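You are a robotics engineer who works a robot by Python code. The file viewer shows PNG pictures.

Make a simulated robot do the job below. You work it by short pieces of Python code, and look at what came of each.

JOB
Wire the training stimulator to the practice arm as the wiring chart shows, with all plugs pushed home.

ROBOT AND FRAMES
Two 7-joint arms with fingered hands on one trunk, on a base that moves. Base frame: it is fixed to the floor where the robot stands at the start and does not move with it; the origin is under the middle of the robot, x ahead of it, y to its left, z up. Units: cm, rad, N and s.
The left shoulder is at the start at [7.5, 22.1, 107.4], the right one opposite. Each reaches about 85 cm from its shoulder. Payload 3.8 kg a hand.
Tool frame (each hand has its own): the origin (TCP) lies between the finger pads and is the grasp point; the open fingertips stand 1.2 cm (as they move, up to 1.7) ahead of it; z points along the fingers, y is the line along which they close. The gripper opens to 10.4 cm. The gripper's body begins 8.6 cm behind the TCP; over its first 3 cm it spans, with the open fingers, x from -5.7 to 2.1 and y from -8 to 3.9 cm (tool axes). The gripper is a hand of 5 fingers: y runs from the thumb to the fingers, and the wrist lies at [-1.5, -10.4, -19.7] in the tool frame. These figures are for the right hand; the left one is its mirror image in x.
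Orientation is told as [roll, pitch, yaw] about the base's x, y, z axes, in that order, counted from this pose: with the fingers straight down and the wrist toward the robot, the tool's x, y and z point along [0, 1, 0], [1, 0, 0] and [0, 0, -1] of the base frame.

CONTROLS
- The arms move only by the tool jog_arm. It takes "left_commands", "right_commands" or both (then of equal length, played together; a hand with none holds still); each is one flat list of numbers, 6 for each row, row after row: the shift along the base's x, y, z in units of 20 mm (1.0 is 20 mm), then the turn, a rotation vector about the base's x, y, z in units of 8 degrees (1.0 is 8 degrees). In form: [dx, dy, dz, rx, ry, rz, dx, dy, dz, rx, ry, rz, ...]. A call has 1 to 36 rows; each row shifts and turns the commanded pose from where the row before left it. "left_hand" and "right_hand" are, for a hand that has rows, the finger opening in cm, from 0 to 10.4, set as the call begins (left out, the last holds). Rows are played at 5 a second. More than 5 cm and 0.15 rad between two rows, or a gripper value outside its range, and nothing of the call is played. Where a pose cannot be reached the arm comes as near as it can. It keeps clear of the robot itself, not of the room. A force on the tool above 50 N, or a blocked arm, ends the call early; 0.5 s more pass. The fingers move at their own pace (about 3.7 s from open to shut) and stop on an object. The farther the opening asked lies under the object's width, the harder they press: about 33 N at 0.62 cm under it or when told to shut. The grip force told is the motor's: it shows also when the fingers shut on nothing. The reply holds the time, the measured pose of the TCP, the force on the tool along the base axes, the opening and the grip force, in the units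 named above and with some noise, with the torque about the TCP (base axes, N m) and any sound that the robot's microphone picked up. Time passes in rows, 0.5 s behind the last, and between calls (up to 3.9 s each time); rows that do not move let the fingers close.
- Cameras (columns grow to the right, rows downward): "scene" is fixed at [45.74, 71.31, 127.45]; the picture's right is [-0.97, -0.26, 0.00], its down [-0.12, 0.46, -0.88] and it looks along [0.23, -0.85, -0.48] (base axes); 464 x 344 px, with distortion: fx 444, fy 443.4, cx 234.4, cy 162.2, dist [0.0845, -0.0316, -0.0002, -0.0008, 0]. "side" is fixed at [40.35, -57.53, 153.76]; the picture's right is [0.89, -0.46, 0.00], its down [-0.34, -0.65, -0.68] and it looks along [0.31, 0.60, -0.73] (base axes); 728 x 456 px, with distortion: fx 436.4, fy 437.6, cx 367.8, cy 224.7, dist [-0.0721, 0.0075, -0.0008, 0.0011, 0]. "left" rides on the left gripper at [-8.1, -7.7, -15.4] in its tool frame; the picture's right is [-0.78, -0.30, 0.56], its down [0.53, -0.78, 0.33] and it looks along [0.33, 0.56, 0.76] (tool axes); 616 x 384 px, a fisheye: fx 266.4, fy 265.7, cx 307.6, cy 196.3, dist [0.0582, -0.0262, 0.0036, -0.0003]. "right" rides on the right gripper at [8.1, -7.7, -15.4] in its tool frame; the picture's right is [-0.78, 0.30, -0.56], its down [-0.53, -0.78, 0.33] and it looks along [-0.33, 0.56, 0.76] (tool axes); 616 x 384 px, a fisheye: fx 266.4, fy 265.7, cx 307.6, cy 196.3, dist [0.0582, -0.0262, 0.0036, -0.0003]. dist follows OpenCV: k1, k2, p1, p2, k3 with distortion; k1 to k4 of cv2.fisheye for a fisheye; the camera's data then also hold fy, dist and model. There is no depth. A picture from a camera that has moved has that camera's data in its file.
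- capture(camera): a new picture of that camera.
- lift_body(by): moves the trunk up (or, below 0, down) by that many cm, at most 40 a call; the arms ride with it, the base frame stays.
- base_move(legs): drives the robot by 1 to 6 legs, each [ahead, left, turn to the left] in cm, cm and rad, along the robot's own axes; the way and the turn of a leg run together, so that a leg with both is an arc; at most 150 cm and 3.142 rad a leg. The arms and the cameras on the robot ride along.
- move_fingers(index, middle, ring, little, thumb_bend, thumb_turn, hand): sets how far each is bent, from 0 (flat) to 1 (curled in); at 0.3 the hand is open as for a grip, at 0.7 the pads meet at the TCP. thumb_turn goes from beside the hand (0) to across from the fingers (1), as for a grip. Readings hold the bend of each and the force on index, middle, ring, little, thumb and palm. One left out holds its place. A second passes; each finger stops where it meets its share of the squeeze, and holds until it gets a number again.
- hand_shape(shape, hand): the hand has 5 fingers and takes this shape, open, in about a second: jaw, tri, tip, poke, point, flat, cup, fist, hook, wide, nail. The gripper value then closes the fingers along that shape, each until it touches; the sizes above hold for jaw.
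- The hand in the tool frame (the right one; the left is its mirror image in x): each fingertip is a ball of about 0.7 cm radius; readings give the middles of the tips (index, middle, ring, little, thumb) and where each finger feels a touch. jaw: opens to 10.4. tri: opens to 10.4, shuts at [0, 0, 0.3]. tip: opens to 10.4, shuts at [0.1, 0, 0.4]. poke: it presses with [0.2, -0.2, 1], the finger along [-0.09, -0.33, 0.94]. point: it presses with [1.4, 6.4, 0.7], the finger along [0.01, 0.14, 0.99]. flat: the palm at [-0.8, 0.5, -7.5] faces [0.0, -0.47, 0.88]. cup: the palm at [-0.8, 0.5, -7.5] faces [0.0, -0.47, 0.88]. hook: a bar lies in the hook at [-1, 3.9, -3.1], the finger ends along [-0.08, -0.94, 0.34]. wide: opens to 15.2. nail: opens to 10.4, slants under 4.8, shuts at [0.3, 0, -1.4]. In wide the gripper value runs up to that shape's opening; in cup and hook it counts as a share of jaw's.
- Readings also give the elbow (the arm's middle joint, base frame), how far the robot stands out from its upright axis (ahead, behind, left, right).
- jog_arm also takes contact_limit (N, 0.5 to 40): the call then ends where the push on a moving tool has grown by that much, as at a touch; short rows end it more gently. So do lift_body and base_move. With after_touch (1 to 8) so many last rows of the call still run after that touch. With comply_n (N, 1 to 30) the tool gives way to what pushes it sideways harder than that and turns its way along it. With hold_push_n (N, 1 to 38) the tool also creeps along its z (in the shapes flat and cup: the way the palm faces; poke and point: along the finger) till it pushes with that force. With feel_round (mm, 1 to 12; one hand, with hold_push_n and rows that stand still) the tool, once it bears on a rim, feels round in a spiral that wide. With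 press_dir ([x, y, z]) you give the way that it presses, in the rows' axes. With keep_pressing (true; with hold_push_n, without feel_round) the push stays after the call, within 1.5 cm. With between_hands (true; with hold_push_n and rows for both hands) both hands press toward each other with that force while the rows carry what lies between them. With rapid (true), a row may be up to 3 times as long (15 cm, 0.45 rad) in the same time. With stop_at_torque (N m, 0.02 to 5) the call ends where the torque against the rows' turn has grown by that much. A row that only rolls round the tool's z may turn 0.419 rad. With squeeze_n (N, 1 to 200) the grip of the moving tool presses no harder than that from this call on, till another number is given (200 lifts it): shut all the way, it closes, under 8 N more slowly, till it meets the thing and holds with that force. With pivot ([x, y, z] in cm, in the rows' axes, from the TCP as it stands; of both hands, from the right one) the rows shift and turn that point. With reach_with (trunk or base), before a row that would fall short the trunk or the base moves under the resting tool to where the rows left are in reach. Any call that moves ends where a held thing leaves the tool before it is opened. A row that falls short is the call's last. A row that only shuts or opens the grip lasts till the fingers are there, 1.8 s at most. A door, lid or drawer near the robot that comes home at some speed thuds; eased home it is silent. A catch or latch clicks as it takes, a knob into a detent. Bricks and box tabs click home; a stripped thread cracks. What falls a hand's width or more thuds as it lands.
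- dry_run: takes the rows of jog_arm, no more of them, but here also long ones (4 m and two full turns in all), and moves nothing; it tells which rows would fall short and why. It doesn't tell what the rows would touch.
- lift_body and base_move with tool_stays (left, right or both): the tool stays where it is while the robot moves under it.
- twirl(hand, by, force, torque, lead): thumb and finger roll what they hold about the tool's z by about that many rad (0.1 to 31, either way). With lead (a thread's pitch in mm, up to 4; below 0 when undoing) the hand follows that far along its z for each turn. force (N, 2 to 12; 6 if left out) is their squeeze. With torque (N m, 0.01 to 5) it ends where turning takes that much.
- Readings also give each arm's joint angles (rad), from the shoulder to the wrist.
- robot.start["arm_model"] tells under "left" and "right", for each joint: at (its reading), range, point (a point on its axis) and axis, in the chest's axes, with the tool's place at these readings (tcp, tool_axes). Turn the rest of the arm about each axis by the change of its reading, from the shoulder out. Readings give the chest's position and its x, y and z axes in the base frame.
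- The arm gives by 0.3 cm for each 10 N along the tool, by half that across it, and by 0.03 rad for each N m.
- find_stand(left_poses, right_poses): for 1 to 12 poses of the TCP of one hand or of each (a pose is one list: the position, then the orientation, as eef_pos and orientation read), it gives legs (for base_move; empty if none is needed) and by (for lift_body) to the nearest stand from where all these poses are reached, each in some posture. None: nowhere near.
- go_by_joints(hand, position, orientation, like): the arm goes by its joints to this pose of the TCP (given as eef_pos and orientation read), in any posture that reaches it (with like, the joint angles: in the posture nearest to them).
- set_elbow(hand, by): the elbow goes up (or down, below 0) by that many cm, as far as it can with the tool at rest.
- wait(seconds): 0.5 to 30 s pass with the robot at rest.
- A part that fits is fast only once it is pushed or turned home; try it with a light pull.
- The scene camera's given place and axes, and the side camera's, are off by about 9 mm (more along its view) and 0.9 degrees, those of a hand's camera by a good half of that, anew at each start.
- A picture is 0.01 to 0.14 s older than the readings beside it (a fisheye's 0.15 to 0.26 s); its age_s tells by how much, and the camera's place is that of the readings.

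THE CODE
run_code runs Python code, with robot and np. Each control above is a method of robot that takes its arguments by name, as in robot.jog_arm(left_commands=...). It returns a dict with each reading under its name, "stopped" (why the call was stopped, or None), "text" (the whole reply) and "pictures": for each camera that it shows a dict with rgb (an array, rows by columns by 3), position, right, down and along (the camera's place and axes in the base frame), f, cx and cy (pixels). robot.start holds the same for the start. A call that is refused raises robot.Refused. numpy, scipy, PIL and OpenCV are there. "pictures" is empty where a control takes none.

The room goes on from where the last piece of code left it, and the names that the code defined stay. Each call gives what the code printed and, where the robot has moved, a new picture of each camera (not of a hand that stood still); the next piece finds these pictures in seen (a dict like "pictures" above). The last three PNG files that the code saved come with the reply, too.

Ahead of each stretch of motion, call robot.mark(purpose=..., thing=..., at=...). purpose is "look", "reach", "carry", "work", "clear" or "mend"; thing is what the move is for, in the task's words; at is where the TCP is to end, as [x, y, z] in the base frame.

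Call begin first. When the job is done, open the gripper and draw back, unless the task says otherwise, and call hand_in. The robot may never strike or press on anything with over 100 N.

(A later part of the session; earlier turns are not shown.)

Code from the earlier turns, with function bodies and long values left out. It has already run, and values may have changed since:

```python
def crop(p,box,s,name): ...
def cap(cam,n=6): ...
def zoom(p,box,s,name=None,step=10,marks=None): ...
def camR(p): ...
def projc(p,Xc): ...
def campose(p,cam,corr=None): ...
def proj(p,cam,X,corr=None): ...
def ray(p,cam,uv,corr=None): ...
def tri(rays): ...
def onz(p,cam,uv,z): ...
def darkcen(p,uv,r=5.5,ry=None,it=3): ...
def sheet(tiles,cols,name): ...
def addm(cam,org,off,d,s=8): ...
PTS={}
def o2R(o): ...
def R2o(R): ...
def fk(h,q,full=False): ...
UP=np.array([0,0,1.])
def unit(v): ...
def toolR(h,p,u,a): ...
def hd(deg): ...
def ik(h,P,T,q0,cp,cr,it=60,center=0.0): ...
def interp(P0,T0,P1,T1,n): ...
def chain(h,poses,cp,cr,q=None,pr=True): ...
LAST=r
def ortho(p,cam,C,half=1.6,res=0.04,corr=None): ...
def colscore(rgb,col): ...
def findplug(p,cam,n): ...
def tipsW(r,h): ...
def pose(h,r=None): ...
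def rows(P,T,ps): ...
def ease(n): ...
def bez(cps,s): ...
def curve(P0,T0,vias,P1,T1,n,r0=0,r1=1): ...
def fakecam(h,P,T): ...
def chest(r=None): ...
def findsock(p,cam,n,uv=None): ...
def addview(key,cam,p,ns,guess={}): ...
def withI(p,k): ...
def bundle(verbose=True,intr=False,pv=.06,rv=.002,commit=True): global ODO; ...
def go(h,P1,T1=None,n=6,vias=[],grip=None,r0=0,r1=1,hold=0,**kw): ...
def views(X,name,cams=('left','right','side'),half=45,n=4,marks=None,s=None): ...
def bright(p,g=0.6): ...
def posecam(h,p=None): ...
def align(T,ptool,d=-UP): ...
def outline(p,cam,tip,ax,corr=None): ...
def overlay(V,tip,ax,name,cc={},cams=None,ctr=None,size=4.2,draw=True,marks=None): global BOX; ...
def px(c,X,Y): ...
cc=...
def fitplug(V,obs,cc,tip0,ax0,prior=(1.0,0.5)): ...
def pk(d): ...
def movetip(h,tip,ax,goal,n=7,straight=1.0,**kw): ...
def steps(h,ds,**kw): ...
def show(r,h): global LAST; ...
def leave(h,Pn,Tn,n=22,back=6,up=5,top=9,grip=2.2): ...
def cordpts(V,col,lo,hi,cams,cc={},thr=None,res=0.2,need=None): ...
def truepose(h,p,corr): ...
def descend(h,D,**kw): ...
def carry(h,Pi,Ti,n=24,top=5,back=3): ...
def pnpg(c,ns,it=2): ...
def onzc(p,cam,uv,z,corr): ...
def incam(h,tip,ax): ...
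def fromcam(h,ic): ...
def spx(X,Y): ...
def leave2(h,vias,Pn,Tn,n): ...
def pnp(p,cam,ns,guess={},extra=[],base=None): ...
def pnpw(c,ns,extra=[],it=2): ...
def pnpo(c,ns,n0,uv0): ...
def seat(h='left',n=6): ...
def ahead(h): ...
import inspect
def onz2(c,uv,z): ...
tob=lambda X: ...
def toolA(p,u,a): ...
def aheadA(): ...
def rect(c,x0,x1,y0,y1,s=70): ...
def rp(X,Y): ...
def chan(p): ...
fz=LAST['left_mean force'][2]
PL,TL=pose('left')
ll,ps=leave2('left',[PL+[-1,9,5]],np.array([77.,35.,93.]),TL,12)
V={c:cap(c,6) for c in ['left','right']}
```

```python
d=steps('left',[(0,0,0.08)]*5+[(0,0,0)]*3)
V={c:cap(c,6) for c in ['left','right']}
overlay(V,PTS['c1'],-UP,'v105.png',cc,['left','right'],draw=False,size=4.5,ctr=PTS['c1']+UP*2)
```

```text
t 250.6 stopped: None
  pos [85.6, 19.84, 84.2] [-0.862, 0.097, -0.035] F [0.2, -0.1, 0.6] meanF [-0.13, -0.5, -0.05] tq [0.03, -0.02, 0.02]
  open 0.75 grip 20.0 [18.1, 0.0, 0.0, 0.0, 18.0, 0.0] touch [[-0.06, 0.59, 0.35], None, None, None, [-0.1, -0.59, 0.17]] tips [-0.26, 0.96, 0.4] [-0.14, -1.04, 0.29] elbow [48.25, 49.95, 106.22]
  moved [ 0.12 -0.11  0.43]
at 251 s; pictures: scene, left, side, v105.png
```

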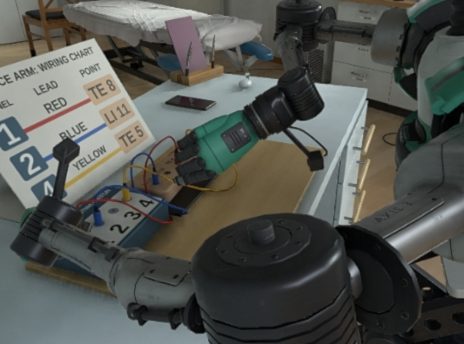

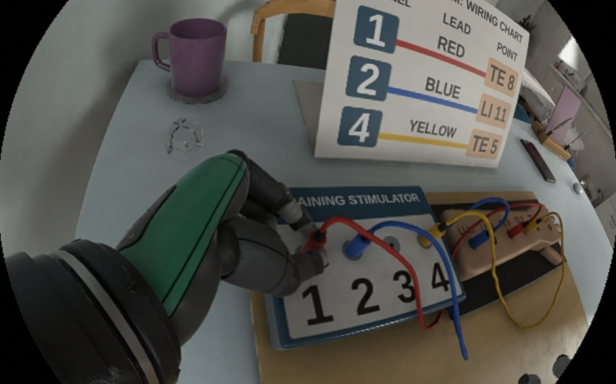

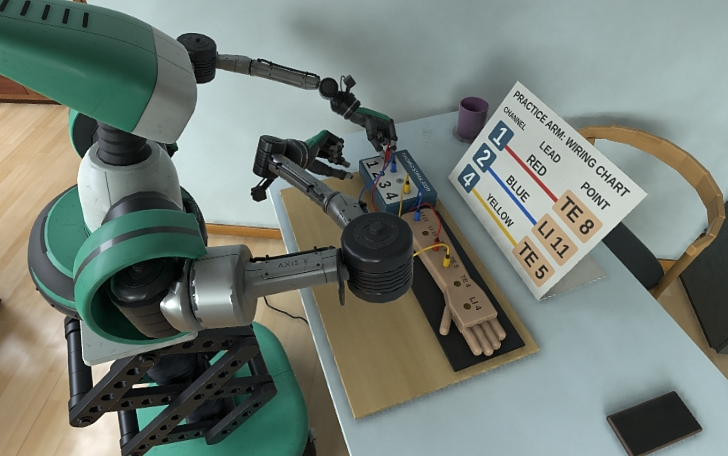

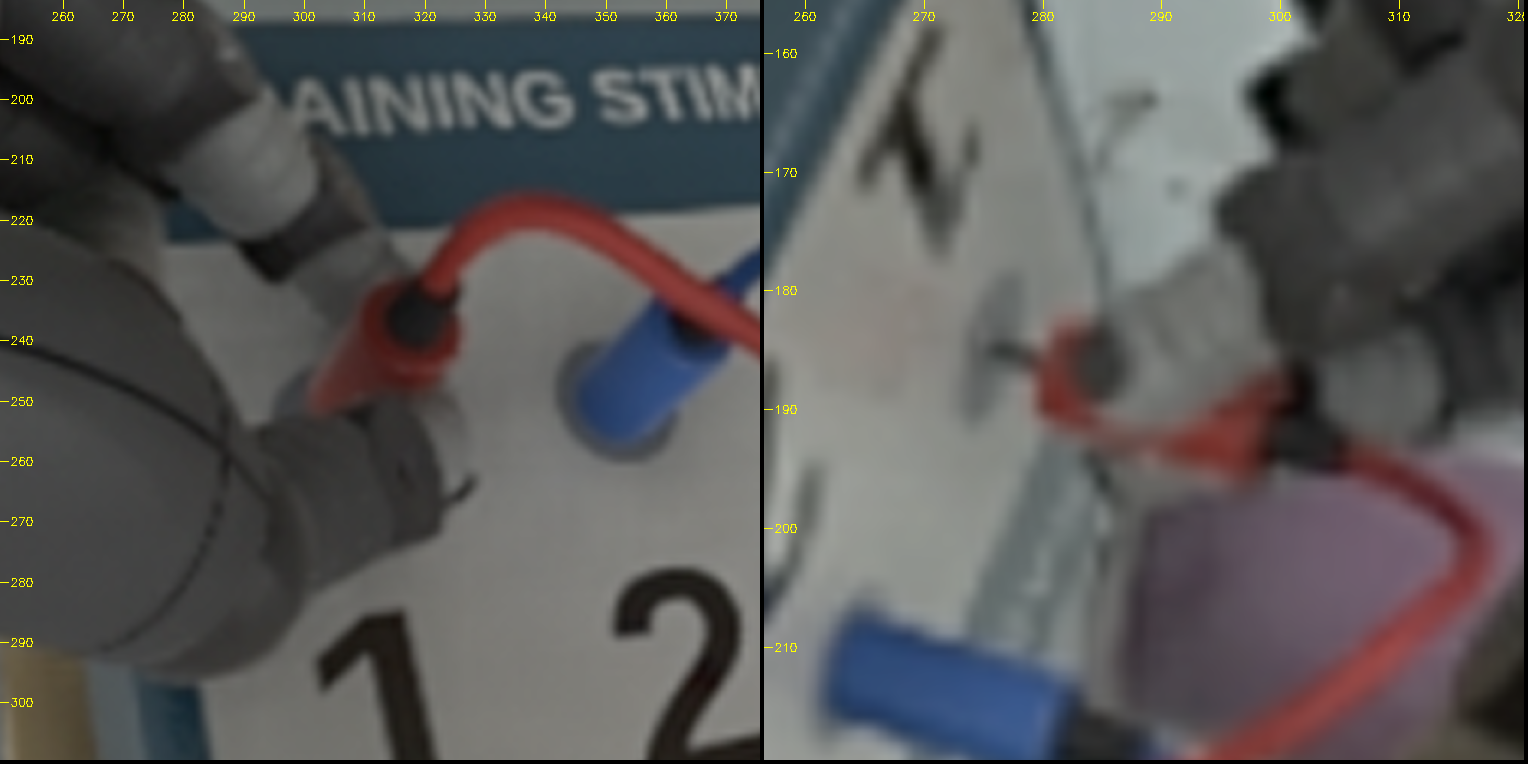

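```python
robot.mark(purpose='work',thing='red plug at channel 1 (lift clear to seat it anew)',at=[85.5,19.9,84.85])
d=steps('left',[(-0.03,0.02,0.22)]*3+[(0,0,0)]*2); print(aheadA())
V={c:cap(c,8) for c in ['left','right','side']}
overlay(V,PTS['c1'],-UP,'v106.png',cc,['left','right','side'],draw=False,size=4,ctr=PTS['c1']+UP*2)
```

```text
t 251.7 stopped: None
  pos [85.41, 20.2, 84.89] [-0.86, 0.097, -0.032] F [0.1, 0.0, -0.7] meanF [-0.57, 0.05, 0.18] tq [0.0, -0.04, -0.01]
  open 0.75 grip 20.3 [17.8, 0.0, 0.0, 0.0, 17.9, 0.0] touch [[-0.22, 0.69, 0.4], None, None, None, [-0.25, -0.55, 0.2]] tips [-0.26, 0.96, 0.4] [-0.24, -1.06, 0.29] elbow [47.92, 50.33, 106.26]
 * heard: pop
  moved [-0.19  0.36  0.69]
-0.0434784762418656
at 252 s; pictures: scene, left, side, v106.png
```

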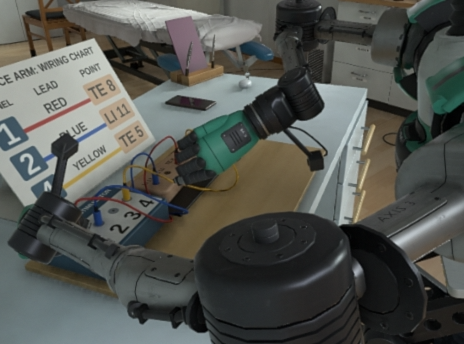

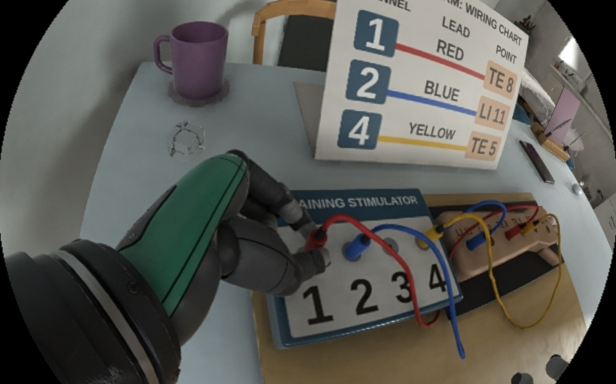

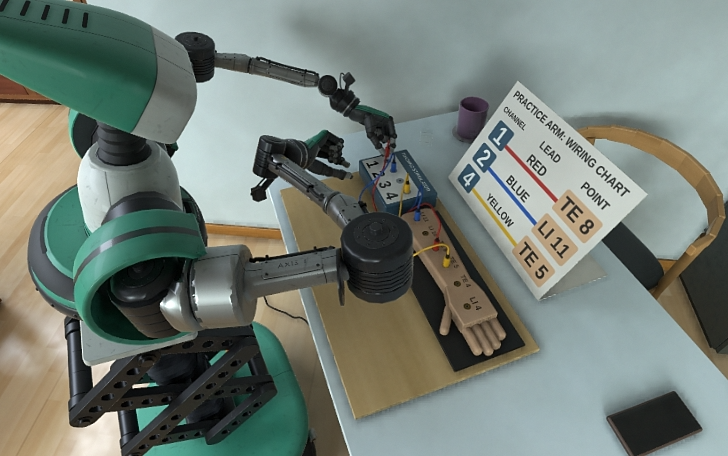

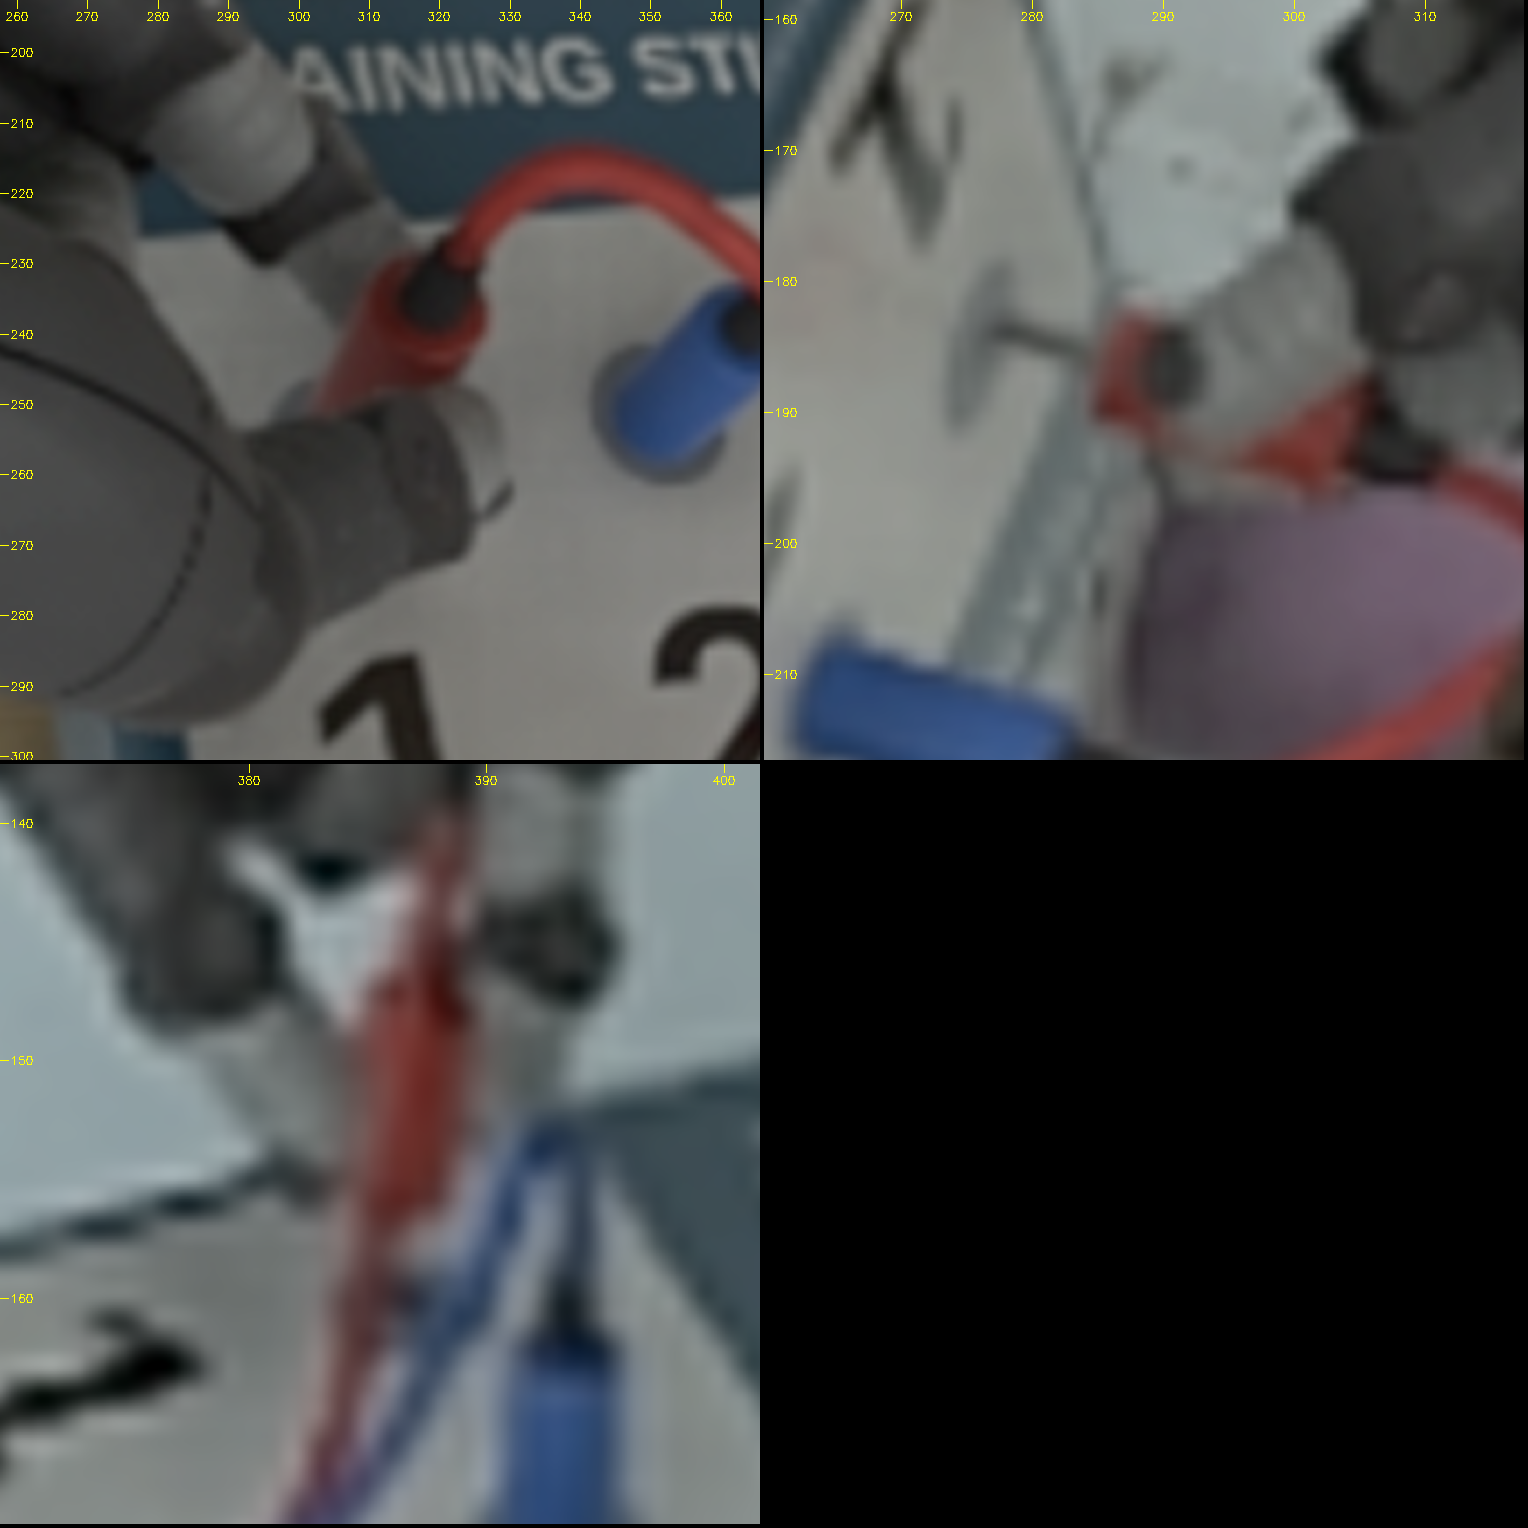

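```python
robot.mark(purpose='work',thing='red plug into channel 1',at=[85.55,19.95,83.3])
d=steps('left',[(0.08,-0.13,0),(0.02,-0.04,-0.1),(0,0,-0.2),(0,0,-0.2),(0,0,-0.2)],contact_limit=5)
V={c:cap(c,6) for c in ['left','right']}
overlay(V,PTS['c1'],-UP,'v107.png',cc,['left','right'],draw=False,size=4,ctr=PTS['c1']+UP*2)
```

```text
t 253.3 stopped: None
  pos [85.73, 19.91, 84.33] [-0.86, 0.095, -0.032] F [1.6, 0.2, 1.3] meanF None tq [-0.02, -0.06, -0.02]
  open 0.75 grip 19.8 [19.2, 0.1, 0.1, 0.0, 17.9, 0.0] touch [[-0.21, 0.65, 0.34], None, None, None, [-0.29, -0.6, 0.22]] tips [-0.26, 0.96, 0.4] [-0.24, -1.06, 0.29] elbow [48.56, 49.93, 105.67]
  moved [ 0.32 -0.29 -0.56]
at 253 s; pictures: scene, left, side, v107.png
```

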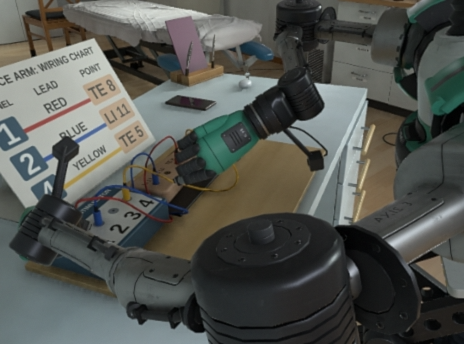

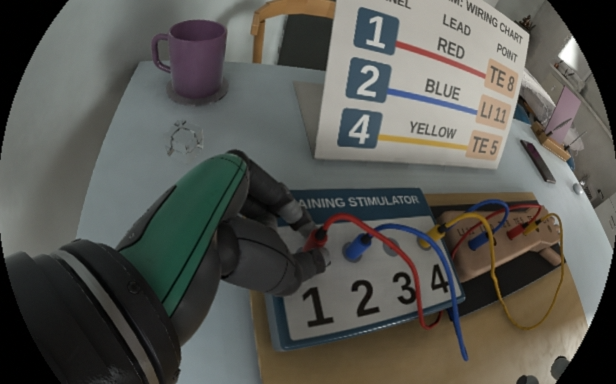

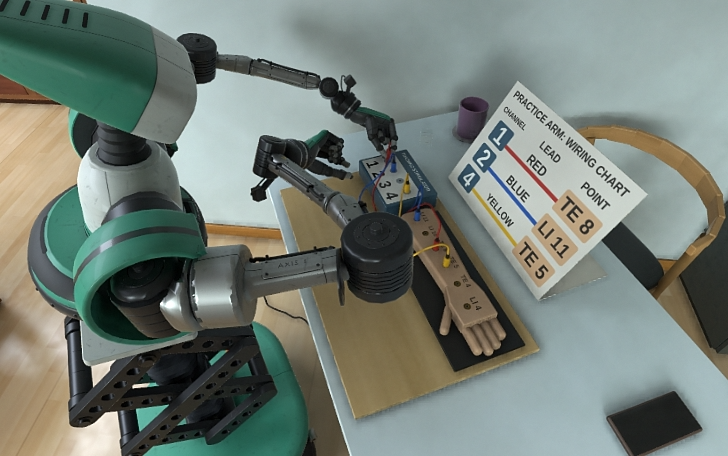

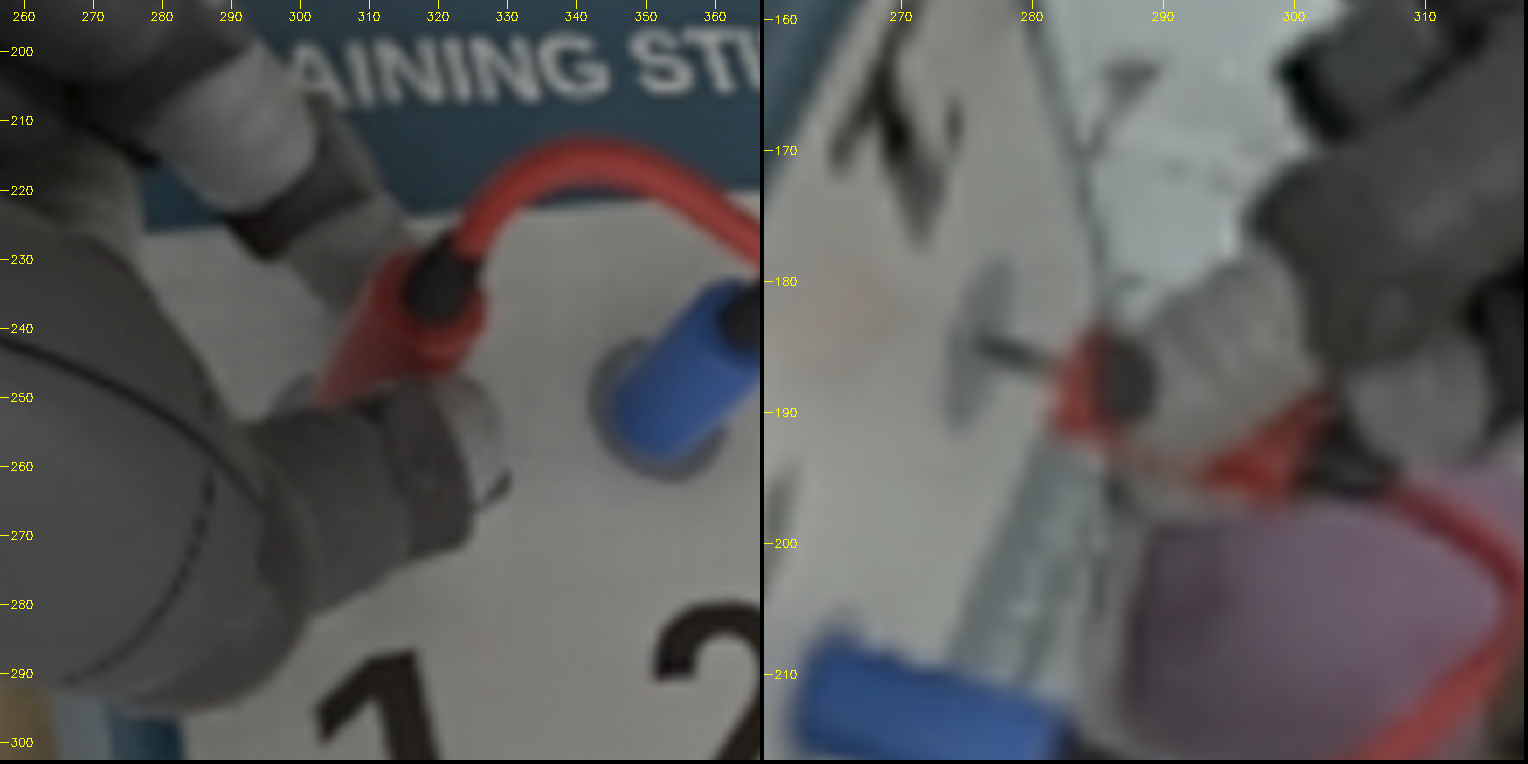

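```python
d=steps('left',[(-0.04,0.04,-0.2)]*3+[(-0.005,0.005,-0.2)]*9+[(0,0,0)]*3,contact_limit=24); print(aheadA())
V={c:cap(c,6) for c in ['left','right']}
overlay(V,PTS['c1'],-UP,'v108.png',cc,['left','right'],draw=False,size=4,ctr=PTS['c1']+UP*2)
```

```text
t 256.4 stopped: None
  pos [85.5, 20.06, 82.95] [-0.872, 0.08, -0.033] F [3.3, -0.7, 20.7] meanF [2.77, -1.33, 20.52] tq [-0.13, -0.17, -0.02]
  open 0.83 grip 19.6 [25.1, 0.0, 0.0, 0.0, 20.5, 0.0] touch [[-0.07, 0.55, 0.37], None, None, None, [-0.28, -0.55, 0.17]] tips [-0.17, 1.01, 0.33] [-0.37, -1.15, 0.32] elbow [48.07, 49.81, 104.92]
 * heard: snap
  moved [-0.23  0.15 -1.38]
-0.10444037300534822
at 256 s; pictures: scene, left, side, v108.png
```

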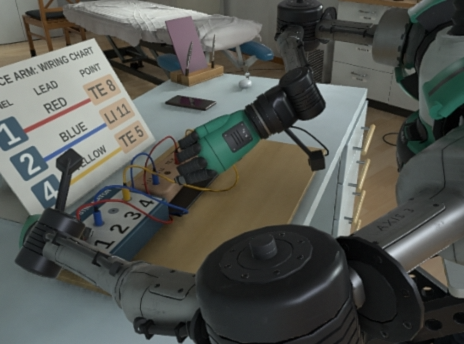

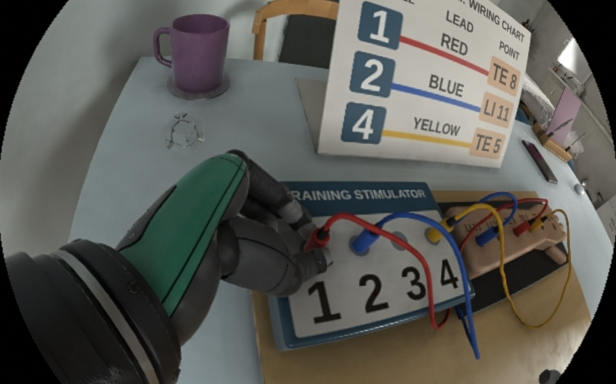

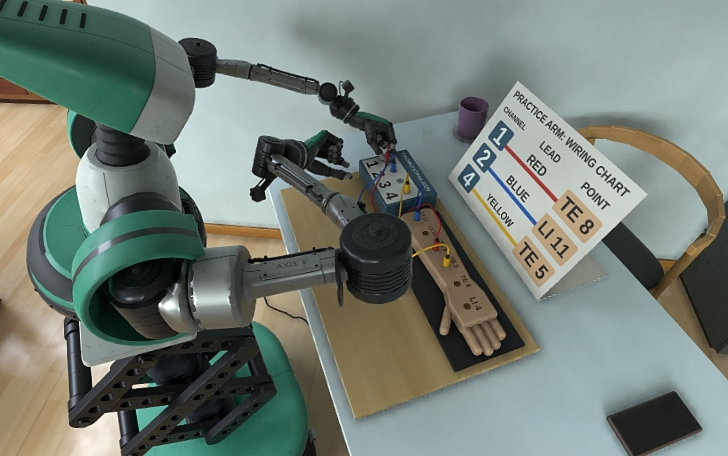

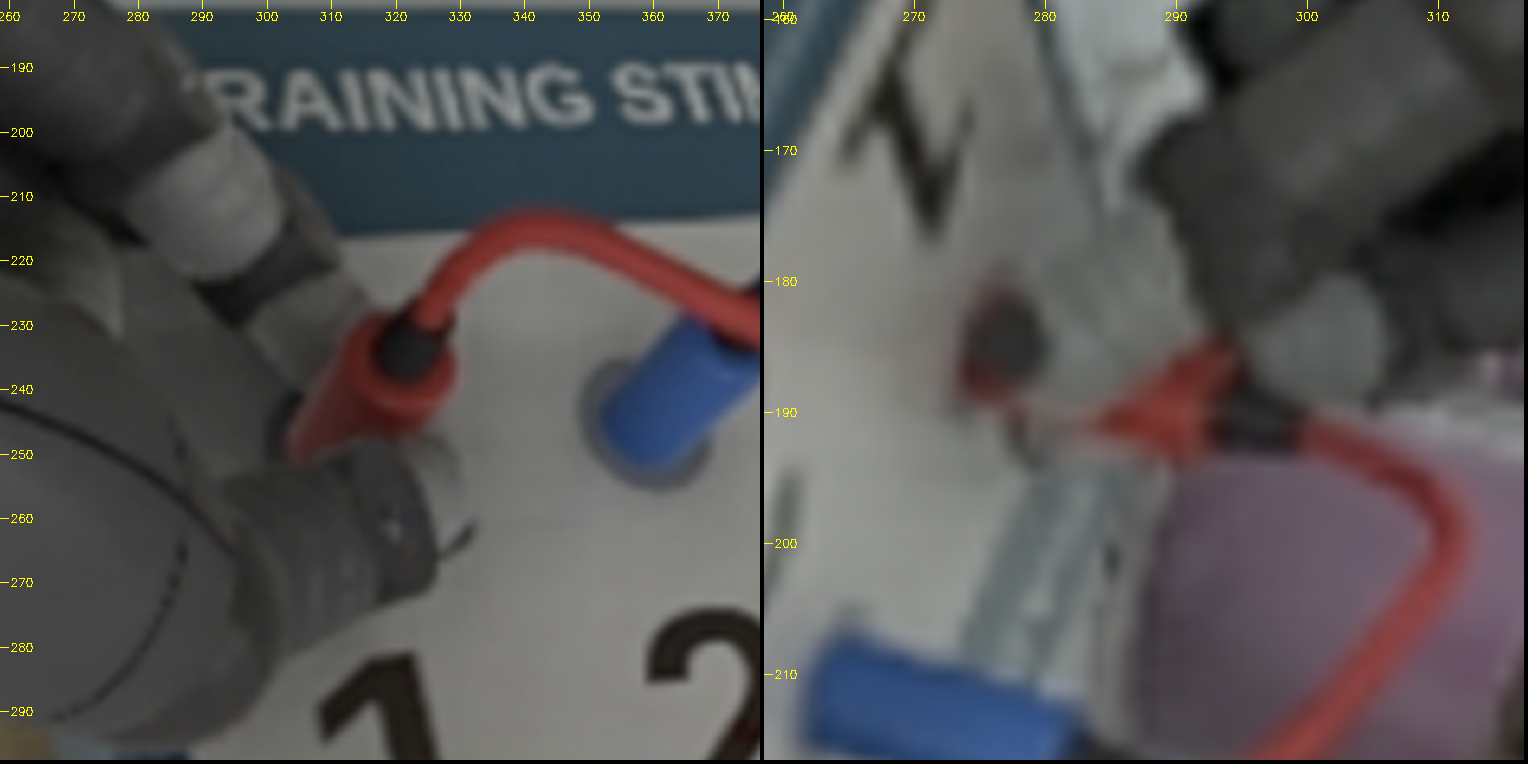

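```python
robot.mark(purpose='work',thing='red plug in channel 1 (light pull check)',at=[85.5,20.05,83.45])
def rz(): return zoom(bright(cap('right',6),.75),(266,172,316,202),14,None,5)
T=[rz()]
d=steps('left',[(0.01,-0.02,0.3)]*4+[(0,0,0.15),(0,0,0.1)]+[(0,0,0)]*3); print(aheadA()); T.append(rz())
sheet(T,2,'v109.png')
```

```text
t 258.3 stopped: None
  pos [85.53, 19.96, 83.26] [-0.863, 0.094, -0.034] F [3.9, -1.7, 0.9] meanF [4.07, -1.83, 1.28] tq [-0.04, -0.07, 0.03]
  open 0.82 grip 20.2 [21.7, 0.0, 0.0, 0.0, 18.2, 0.0] touch [[-0.08, 0.72, 0.41], None, None, None, [-0.15, -0.58, 0.15]] tips [-0.04, 1.11, 0.38] [-0.09, -1.09, 0.23] elbow [48.39, 49.89, 105.66]
  moved [ 0.03 -0.1   0.31]
0.014877909681008038
at 258 s; pictures: scene, side, v109.png
```

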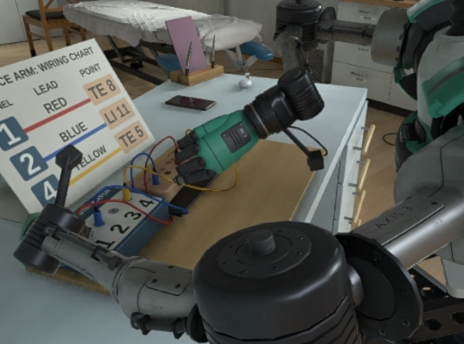

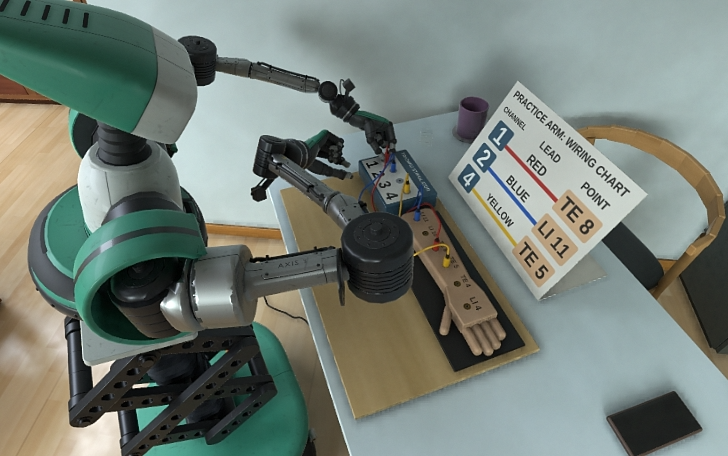

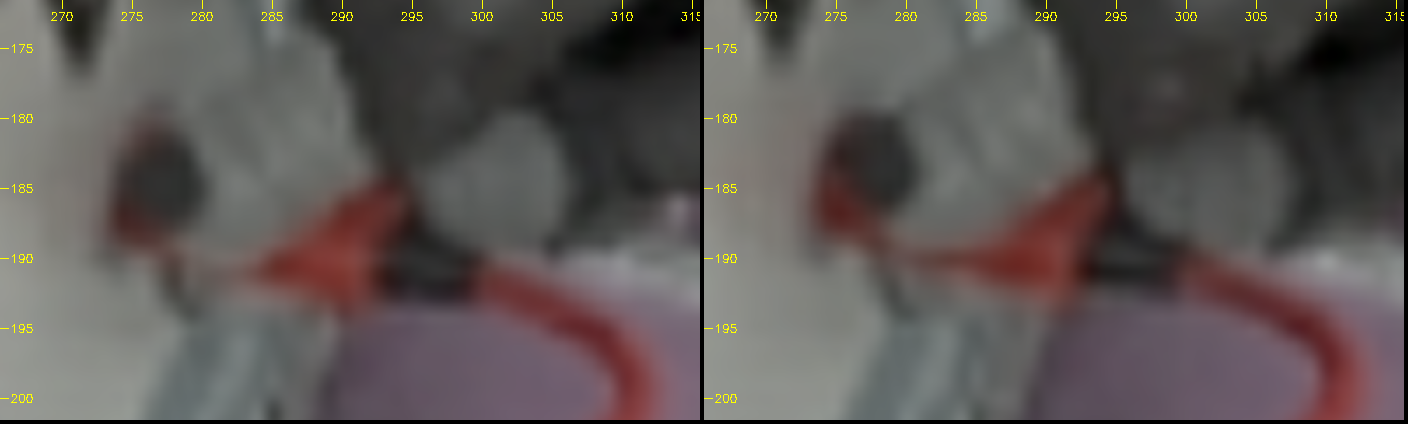

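```python
d=steps('left',[(0.1,-0.04,0.05),(0.08,-0.03,0.08),(0.02,0,0.08),(0,0,0.06)]+[(0,0,0)]*4); print(aheadA()); T.append(rz())
sheet(T,2,'v110.png')
```

```text
t 260.2 stopped: None
  pos [85.47, 19.99, 83.23] [-0.859, 0.097, -0.034] F [-0.9, 0.0, -3.7] meanF [-0.19, -0.57, -3.42] tq [0.01, -0.04, 0.02]
  open 0.8 grip 20.4 [18.1, 0.0, 0.0, 0.0, 18.8, 0.0] touch [[-0.1, 0.72, 0.41], None, None, None, [-0.19, -0.65, 0.16]] tips [-0.11, 1.0, 0.38] [-0.13, -1.09, 0.23] elbow [48.45, 49.76, 105.62]
  moved [-0.06  0.03 -0.03]
0.0018653686494235584
at 260 s; pictures: scene, side, v110.png
```

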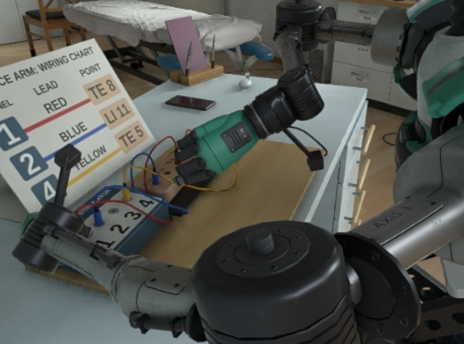

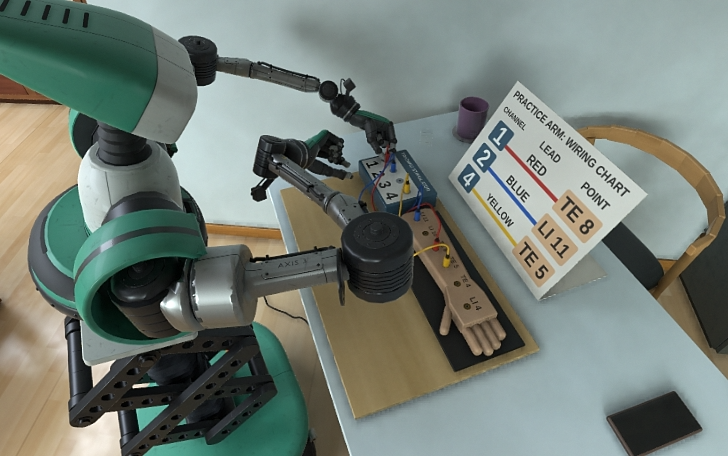

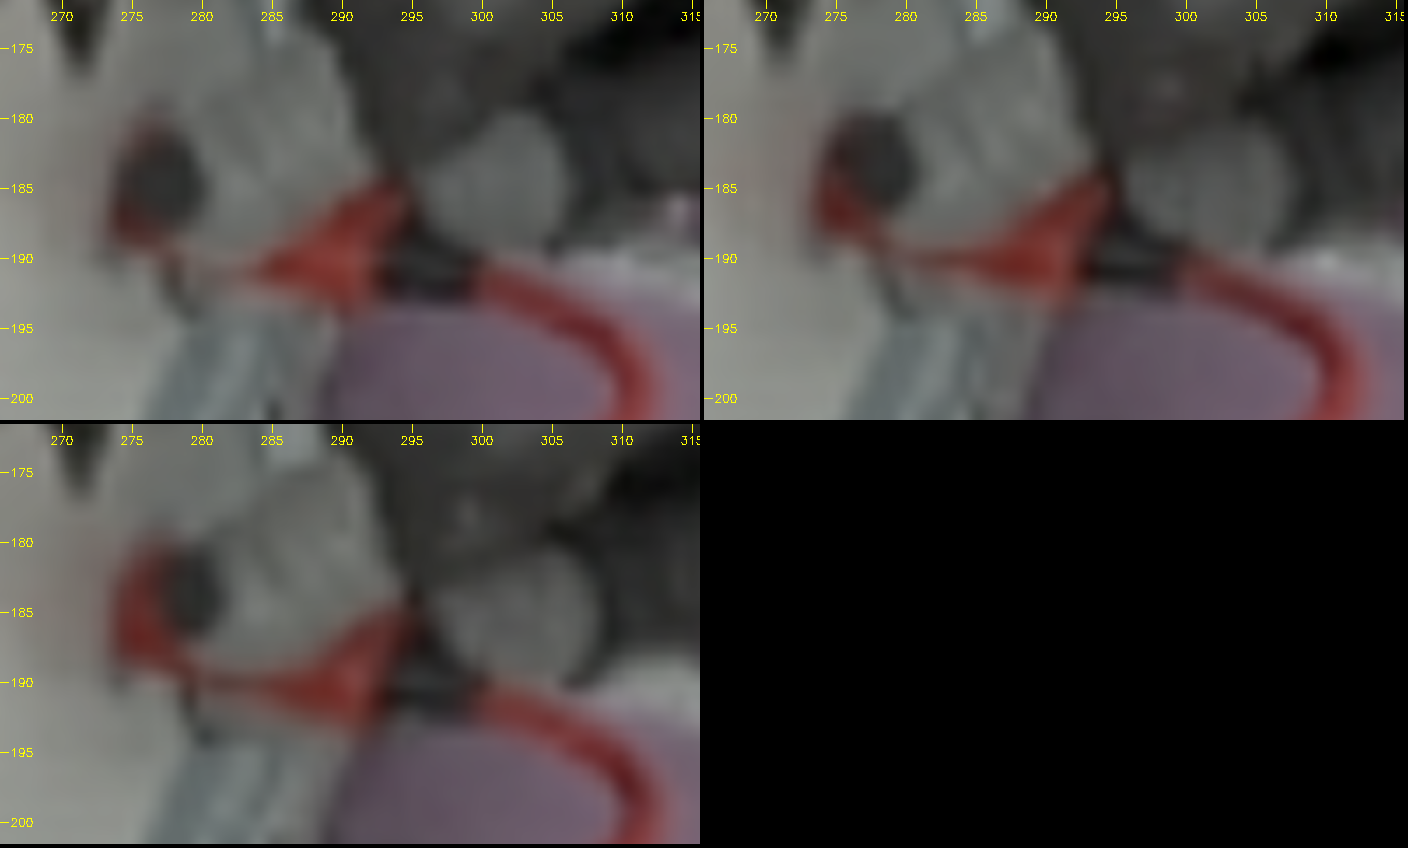

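```python
d=steps('left',[(0,0,-0.12)]+[(0,0,0)]*3); T.append(rz())
sheet(T,2,'v111.png')
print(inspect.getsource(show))
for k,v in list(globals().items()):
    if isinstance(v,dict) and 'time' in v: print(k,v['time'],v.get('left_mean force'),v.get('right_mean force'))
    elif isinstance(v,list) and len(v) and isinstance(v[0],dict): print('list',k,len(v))
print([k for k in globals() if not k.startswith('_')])
```

```text
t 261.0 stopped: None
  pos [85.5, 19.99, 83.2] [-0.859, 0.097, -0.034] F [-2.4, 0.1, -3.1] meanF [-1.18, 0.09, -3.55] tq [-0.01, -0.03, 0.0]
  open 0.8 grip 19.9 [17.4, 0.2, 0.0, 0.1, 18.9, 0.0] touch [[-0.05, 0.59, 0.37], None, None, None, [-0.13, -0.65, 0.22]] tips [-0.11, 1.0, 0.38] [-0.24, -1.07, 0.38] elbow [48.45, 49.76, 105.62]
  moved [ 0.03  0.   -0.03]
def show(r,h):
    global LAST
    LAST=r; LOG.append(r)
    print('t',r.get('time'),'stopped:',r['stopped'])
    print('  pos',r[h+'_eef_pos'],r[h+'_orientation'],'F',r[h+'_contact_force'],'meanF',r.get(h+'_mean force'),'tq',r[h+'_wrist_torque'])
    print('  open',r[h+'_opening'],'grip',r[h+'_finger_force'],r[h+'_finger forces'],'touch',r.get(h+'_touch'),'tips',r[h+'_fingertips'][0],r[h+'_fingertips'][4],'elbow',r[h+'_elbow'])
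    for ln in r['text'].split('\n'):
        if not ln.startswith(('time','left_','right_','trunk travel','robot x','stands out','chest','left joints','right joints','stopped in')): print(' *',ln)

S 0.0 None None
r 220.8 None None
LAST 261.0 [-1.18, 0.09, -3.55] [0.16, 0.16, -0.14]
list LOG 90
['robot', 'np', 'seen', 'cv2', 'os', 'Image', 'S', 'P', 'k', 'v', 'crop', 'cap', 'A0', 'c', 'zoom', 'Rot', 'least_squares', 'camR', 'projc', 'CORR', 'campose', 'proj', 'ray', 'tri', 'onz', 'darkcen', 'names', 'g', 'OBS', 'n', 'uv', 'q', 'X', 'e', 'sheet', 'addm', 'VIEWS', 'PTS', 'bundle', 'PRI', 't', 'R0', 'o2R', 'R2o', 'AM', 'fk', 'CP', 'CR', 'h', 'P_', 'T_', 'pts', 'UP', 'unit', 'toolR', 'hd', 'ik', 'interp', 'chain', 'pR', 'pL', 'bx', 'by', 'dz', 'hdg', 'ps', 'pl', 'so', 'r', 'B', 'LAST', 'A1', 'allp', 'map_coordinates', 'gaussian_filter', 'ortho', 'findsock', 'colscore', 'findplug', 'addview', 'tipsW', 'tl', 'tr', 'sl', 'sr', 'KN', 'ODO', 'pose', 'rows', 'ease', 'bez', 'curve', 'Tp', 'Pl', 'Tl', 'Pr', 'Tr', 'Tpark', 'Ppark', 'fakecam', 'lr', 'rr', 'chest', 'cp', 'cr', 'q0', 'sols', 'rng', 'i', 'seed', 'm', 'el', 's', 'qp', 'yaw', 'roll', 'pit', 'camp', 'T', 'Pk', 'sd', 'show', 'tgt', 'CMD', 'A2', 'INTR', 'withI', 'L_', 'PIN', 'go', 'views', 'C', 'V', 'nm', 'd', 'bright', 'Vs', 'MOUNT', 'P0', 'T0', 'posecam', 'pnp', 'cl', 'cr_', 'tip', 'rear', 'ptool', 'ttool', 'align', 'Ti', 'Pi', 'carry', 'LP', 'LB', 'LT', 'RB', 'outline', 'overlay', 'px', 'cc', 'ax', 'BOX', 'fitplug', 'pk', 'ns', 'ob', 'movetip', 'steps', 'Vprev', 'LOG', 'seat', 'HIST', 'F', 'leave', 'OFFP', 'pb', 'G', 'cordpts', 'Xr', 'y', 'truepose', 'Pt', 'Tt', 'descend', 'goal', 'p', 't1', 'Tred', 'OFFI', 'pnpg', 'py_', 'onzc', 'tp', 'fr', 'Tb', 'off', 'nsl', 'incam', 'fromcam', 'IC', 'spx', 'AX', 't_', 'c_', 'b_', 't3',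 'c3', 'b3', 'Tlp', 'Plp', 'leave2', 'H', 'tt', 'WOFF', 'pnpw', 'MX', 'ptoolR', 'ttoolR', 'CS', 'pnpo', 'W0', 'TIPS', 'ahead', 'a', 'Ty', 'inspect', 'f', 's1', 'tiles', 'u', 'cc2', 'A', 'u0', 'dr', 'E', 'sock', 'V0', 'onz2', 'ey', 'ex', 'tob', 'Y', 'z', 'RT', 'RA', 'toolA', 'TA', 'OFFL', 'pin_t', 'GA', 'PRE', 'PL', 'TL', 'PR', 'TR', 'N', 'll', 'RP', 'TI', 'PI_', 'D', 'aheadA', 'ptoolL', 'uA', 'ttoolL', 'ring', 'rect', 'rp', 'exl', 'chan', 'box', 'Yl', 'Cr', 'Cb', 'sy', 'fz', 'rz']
at 261 s; pictures: scene, side, v111.png
```

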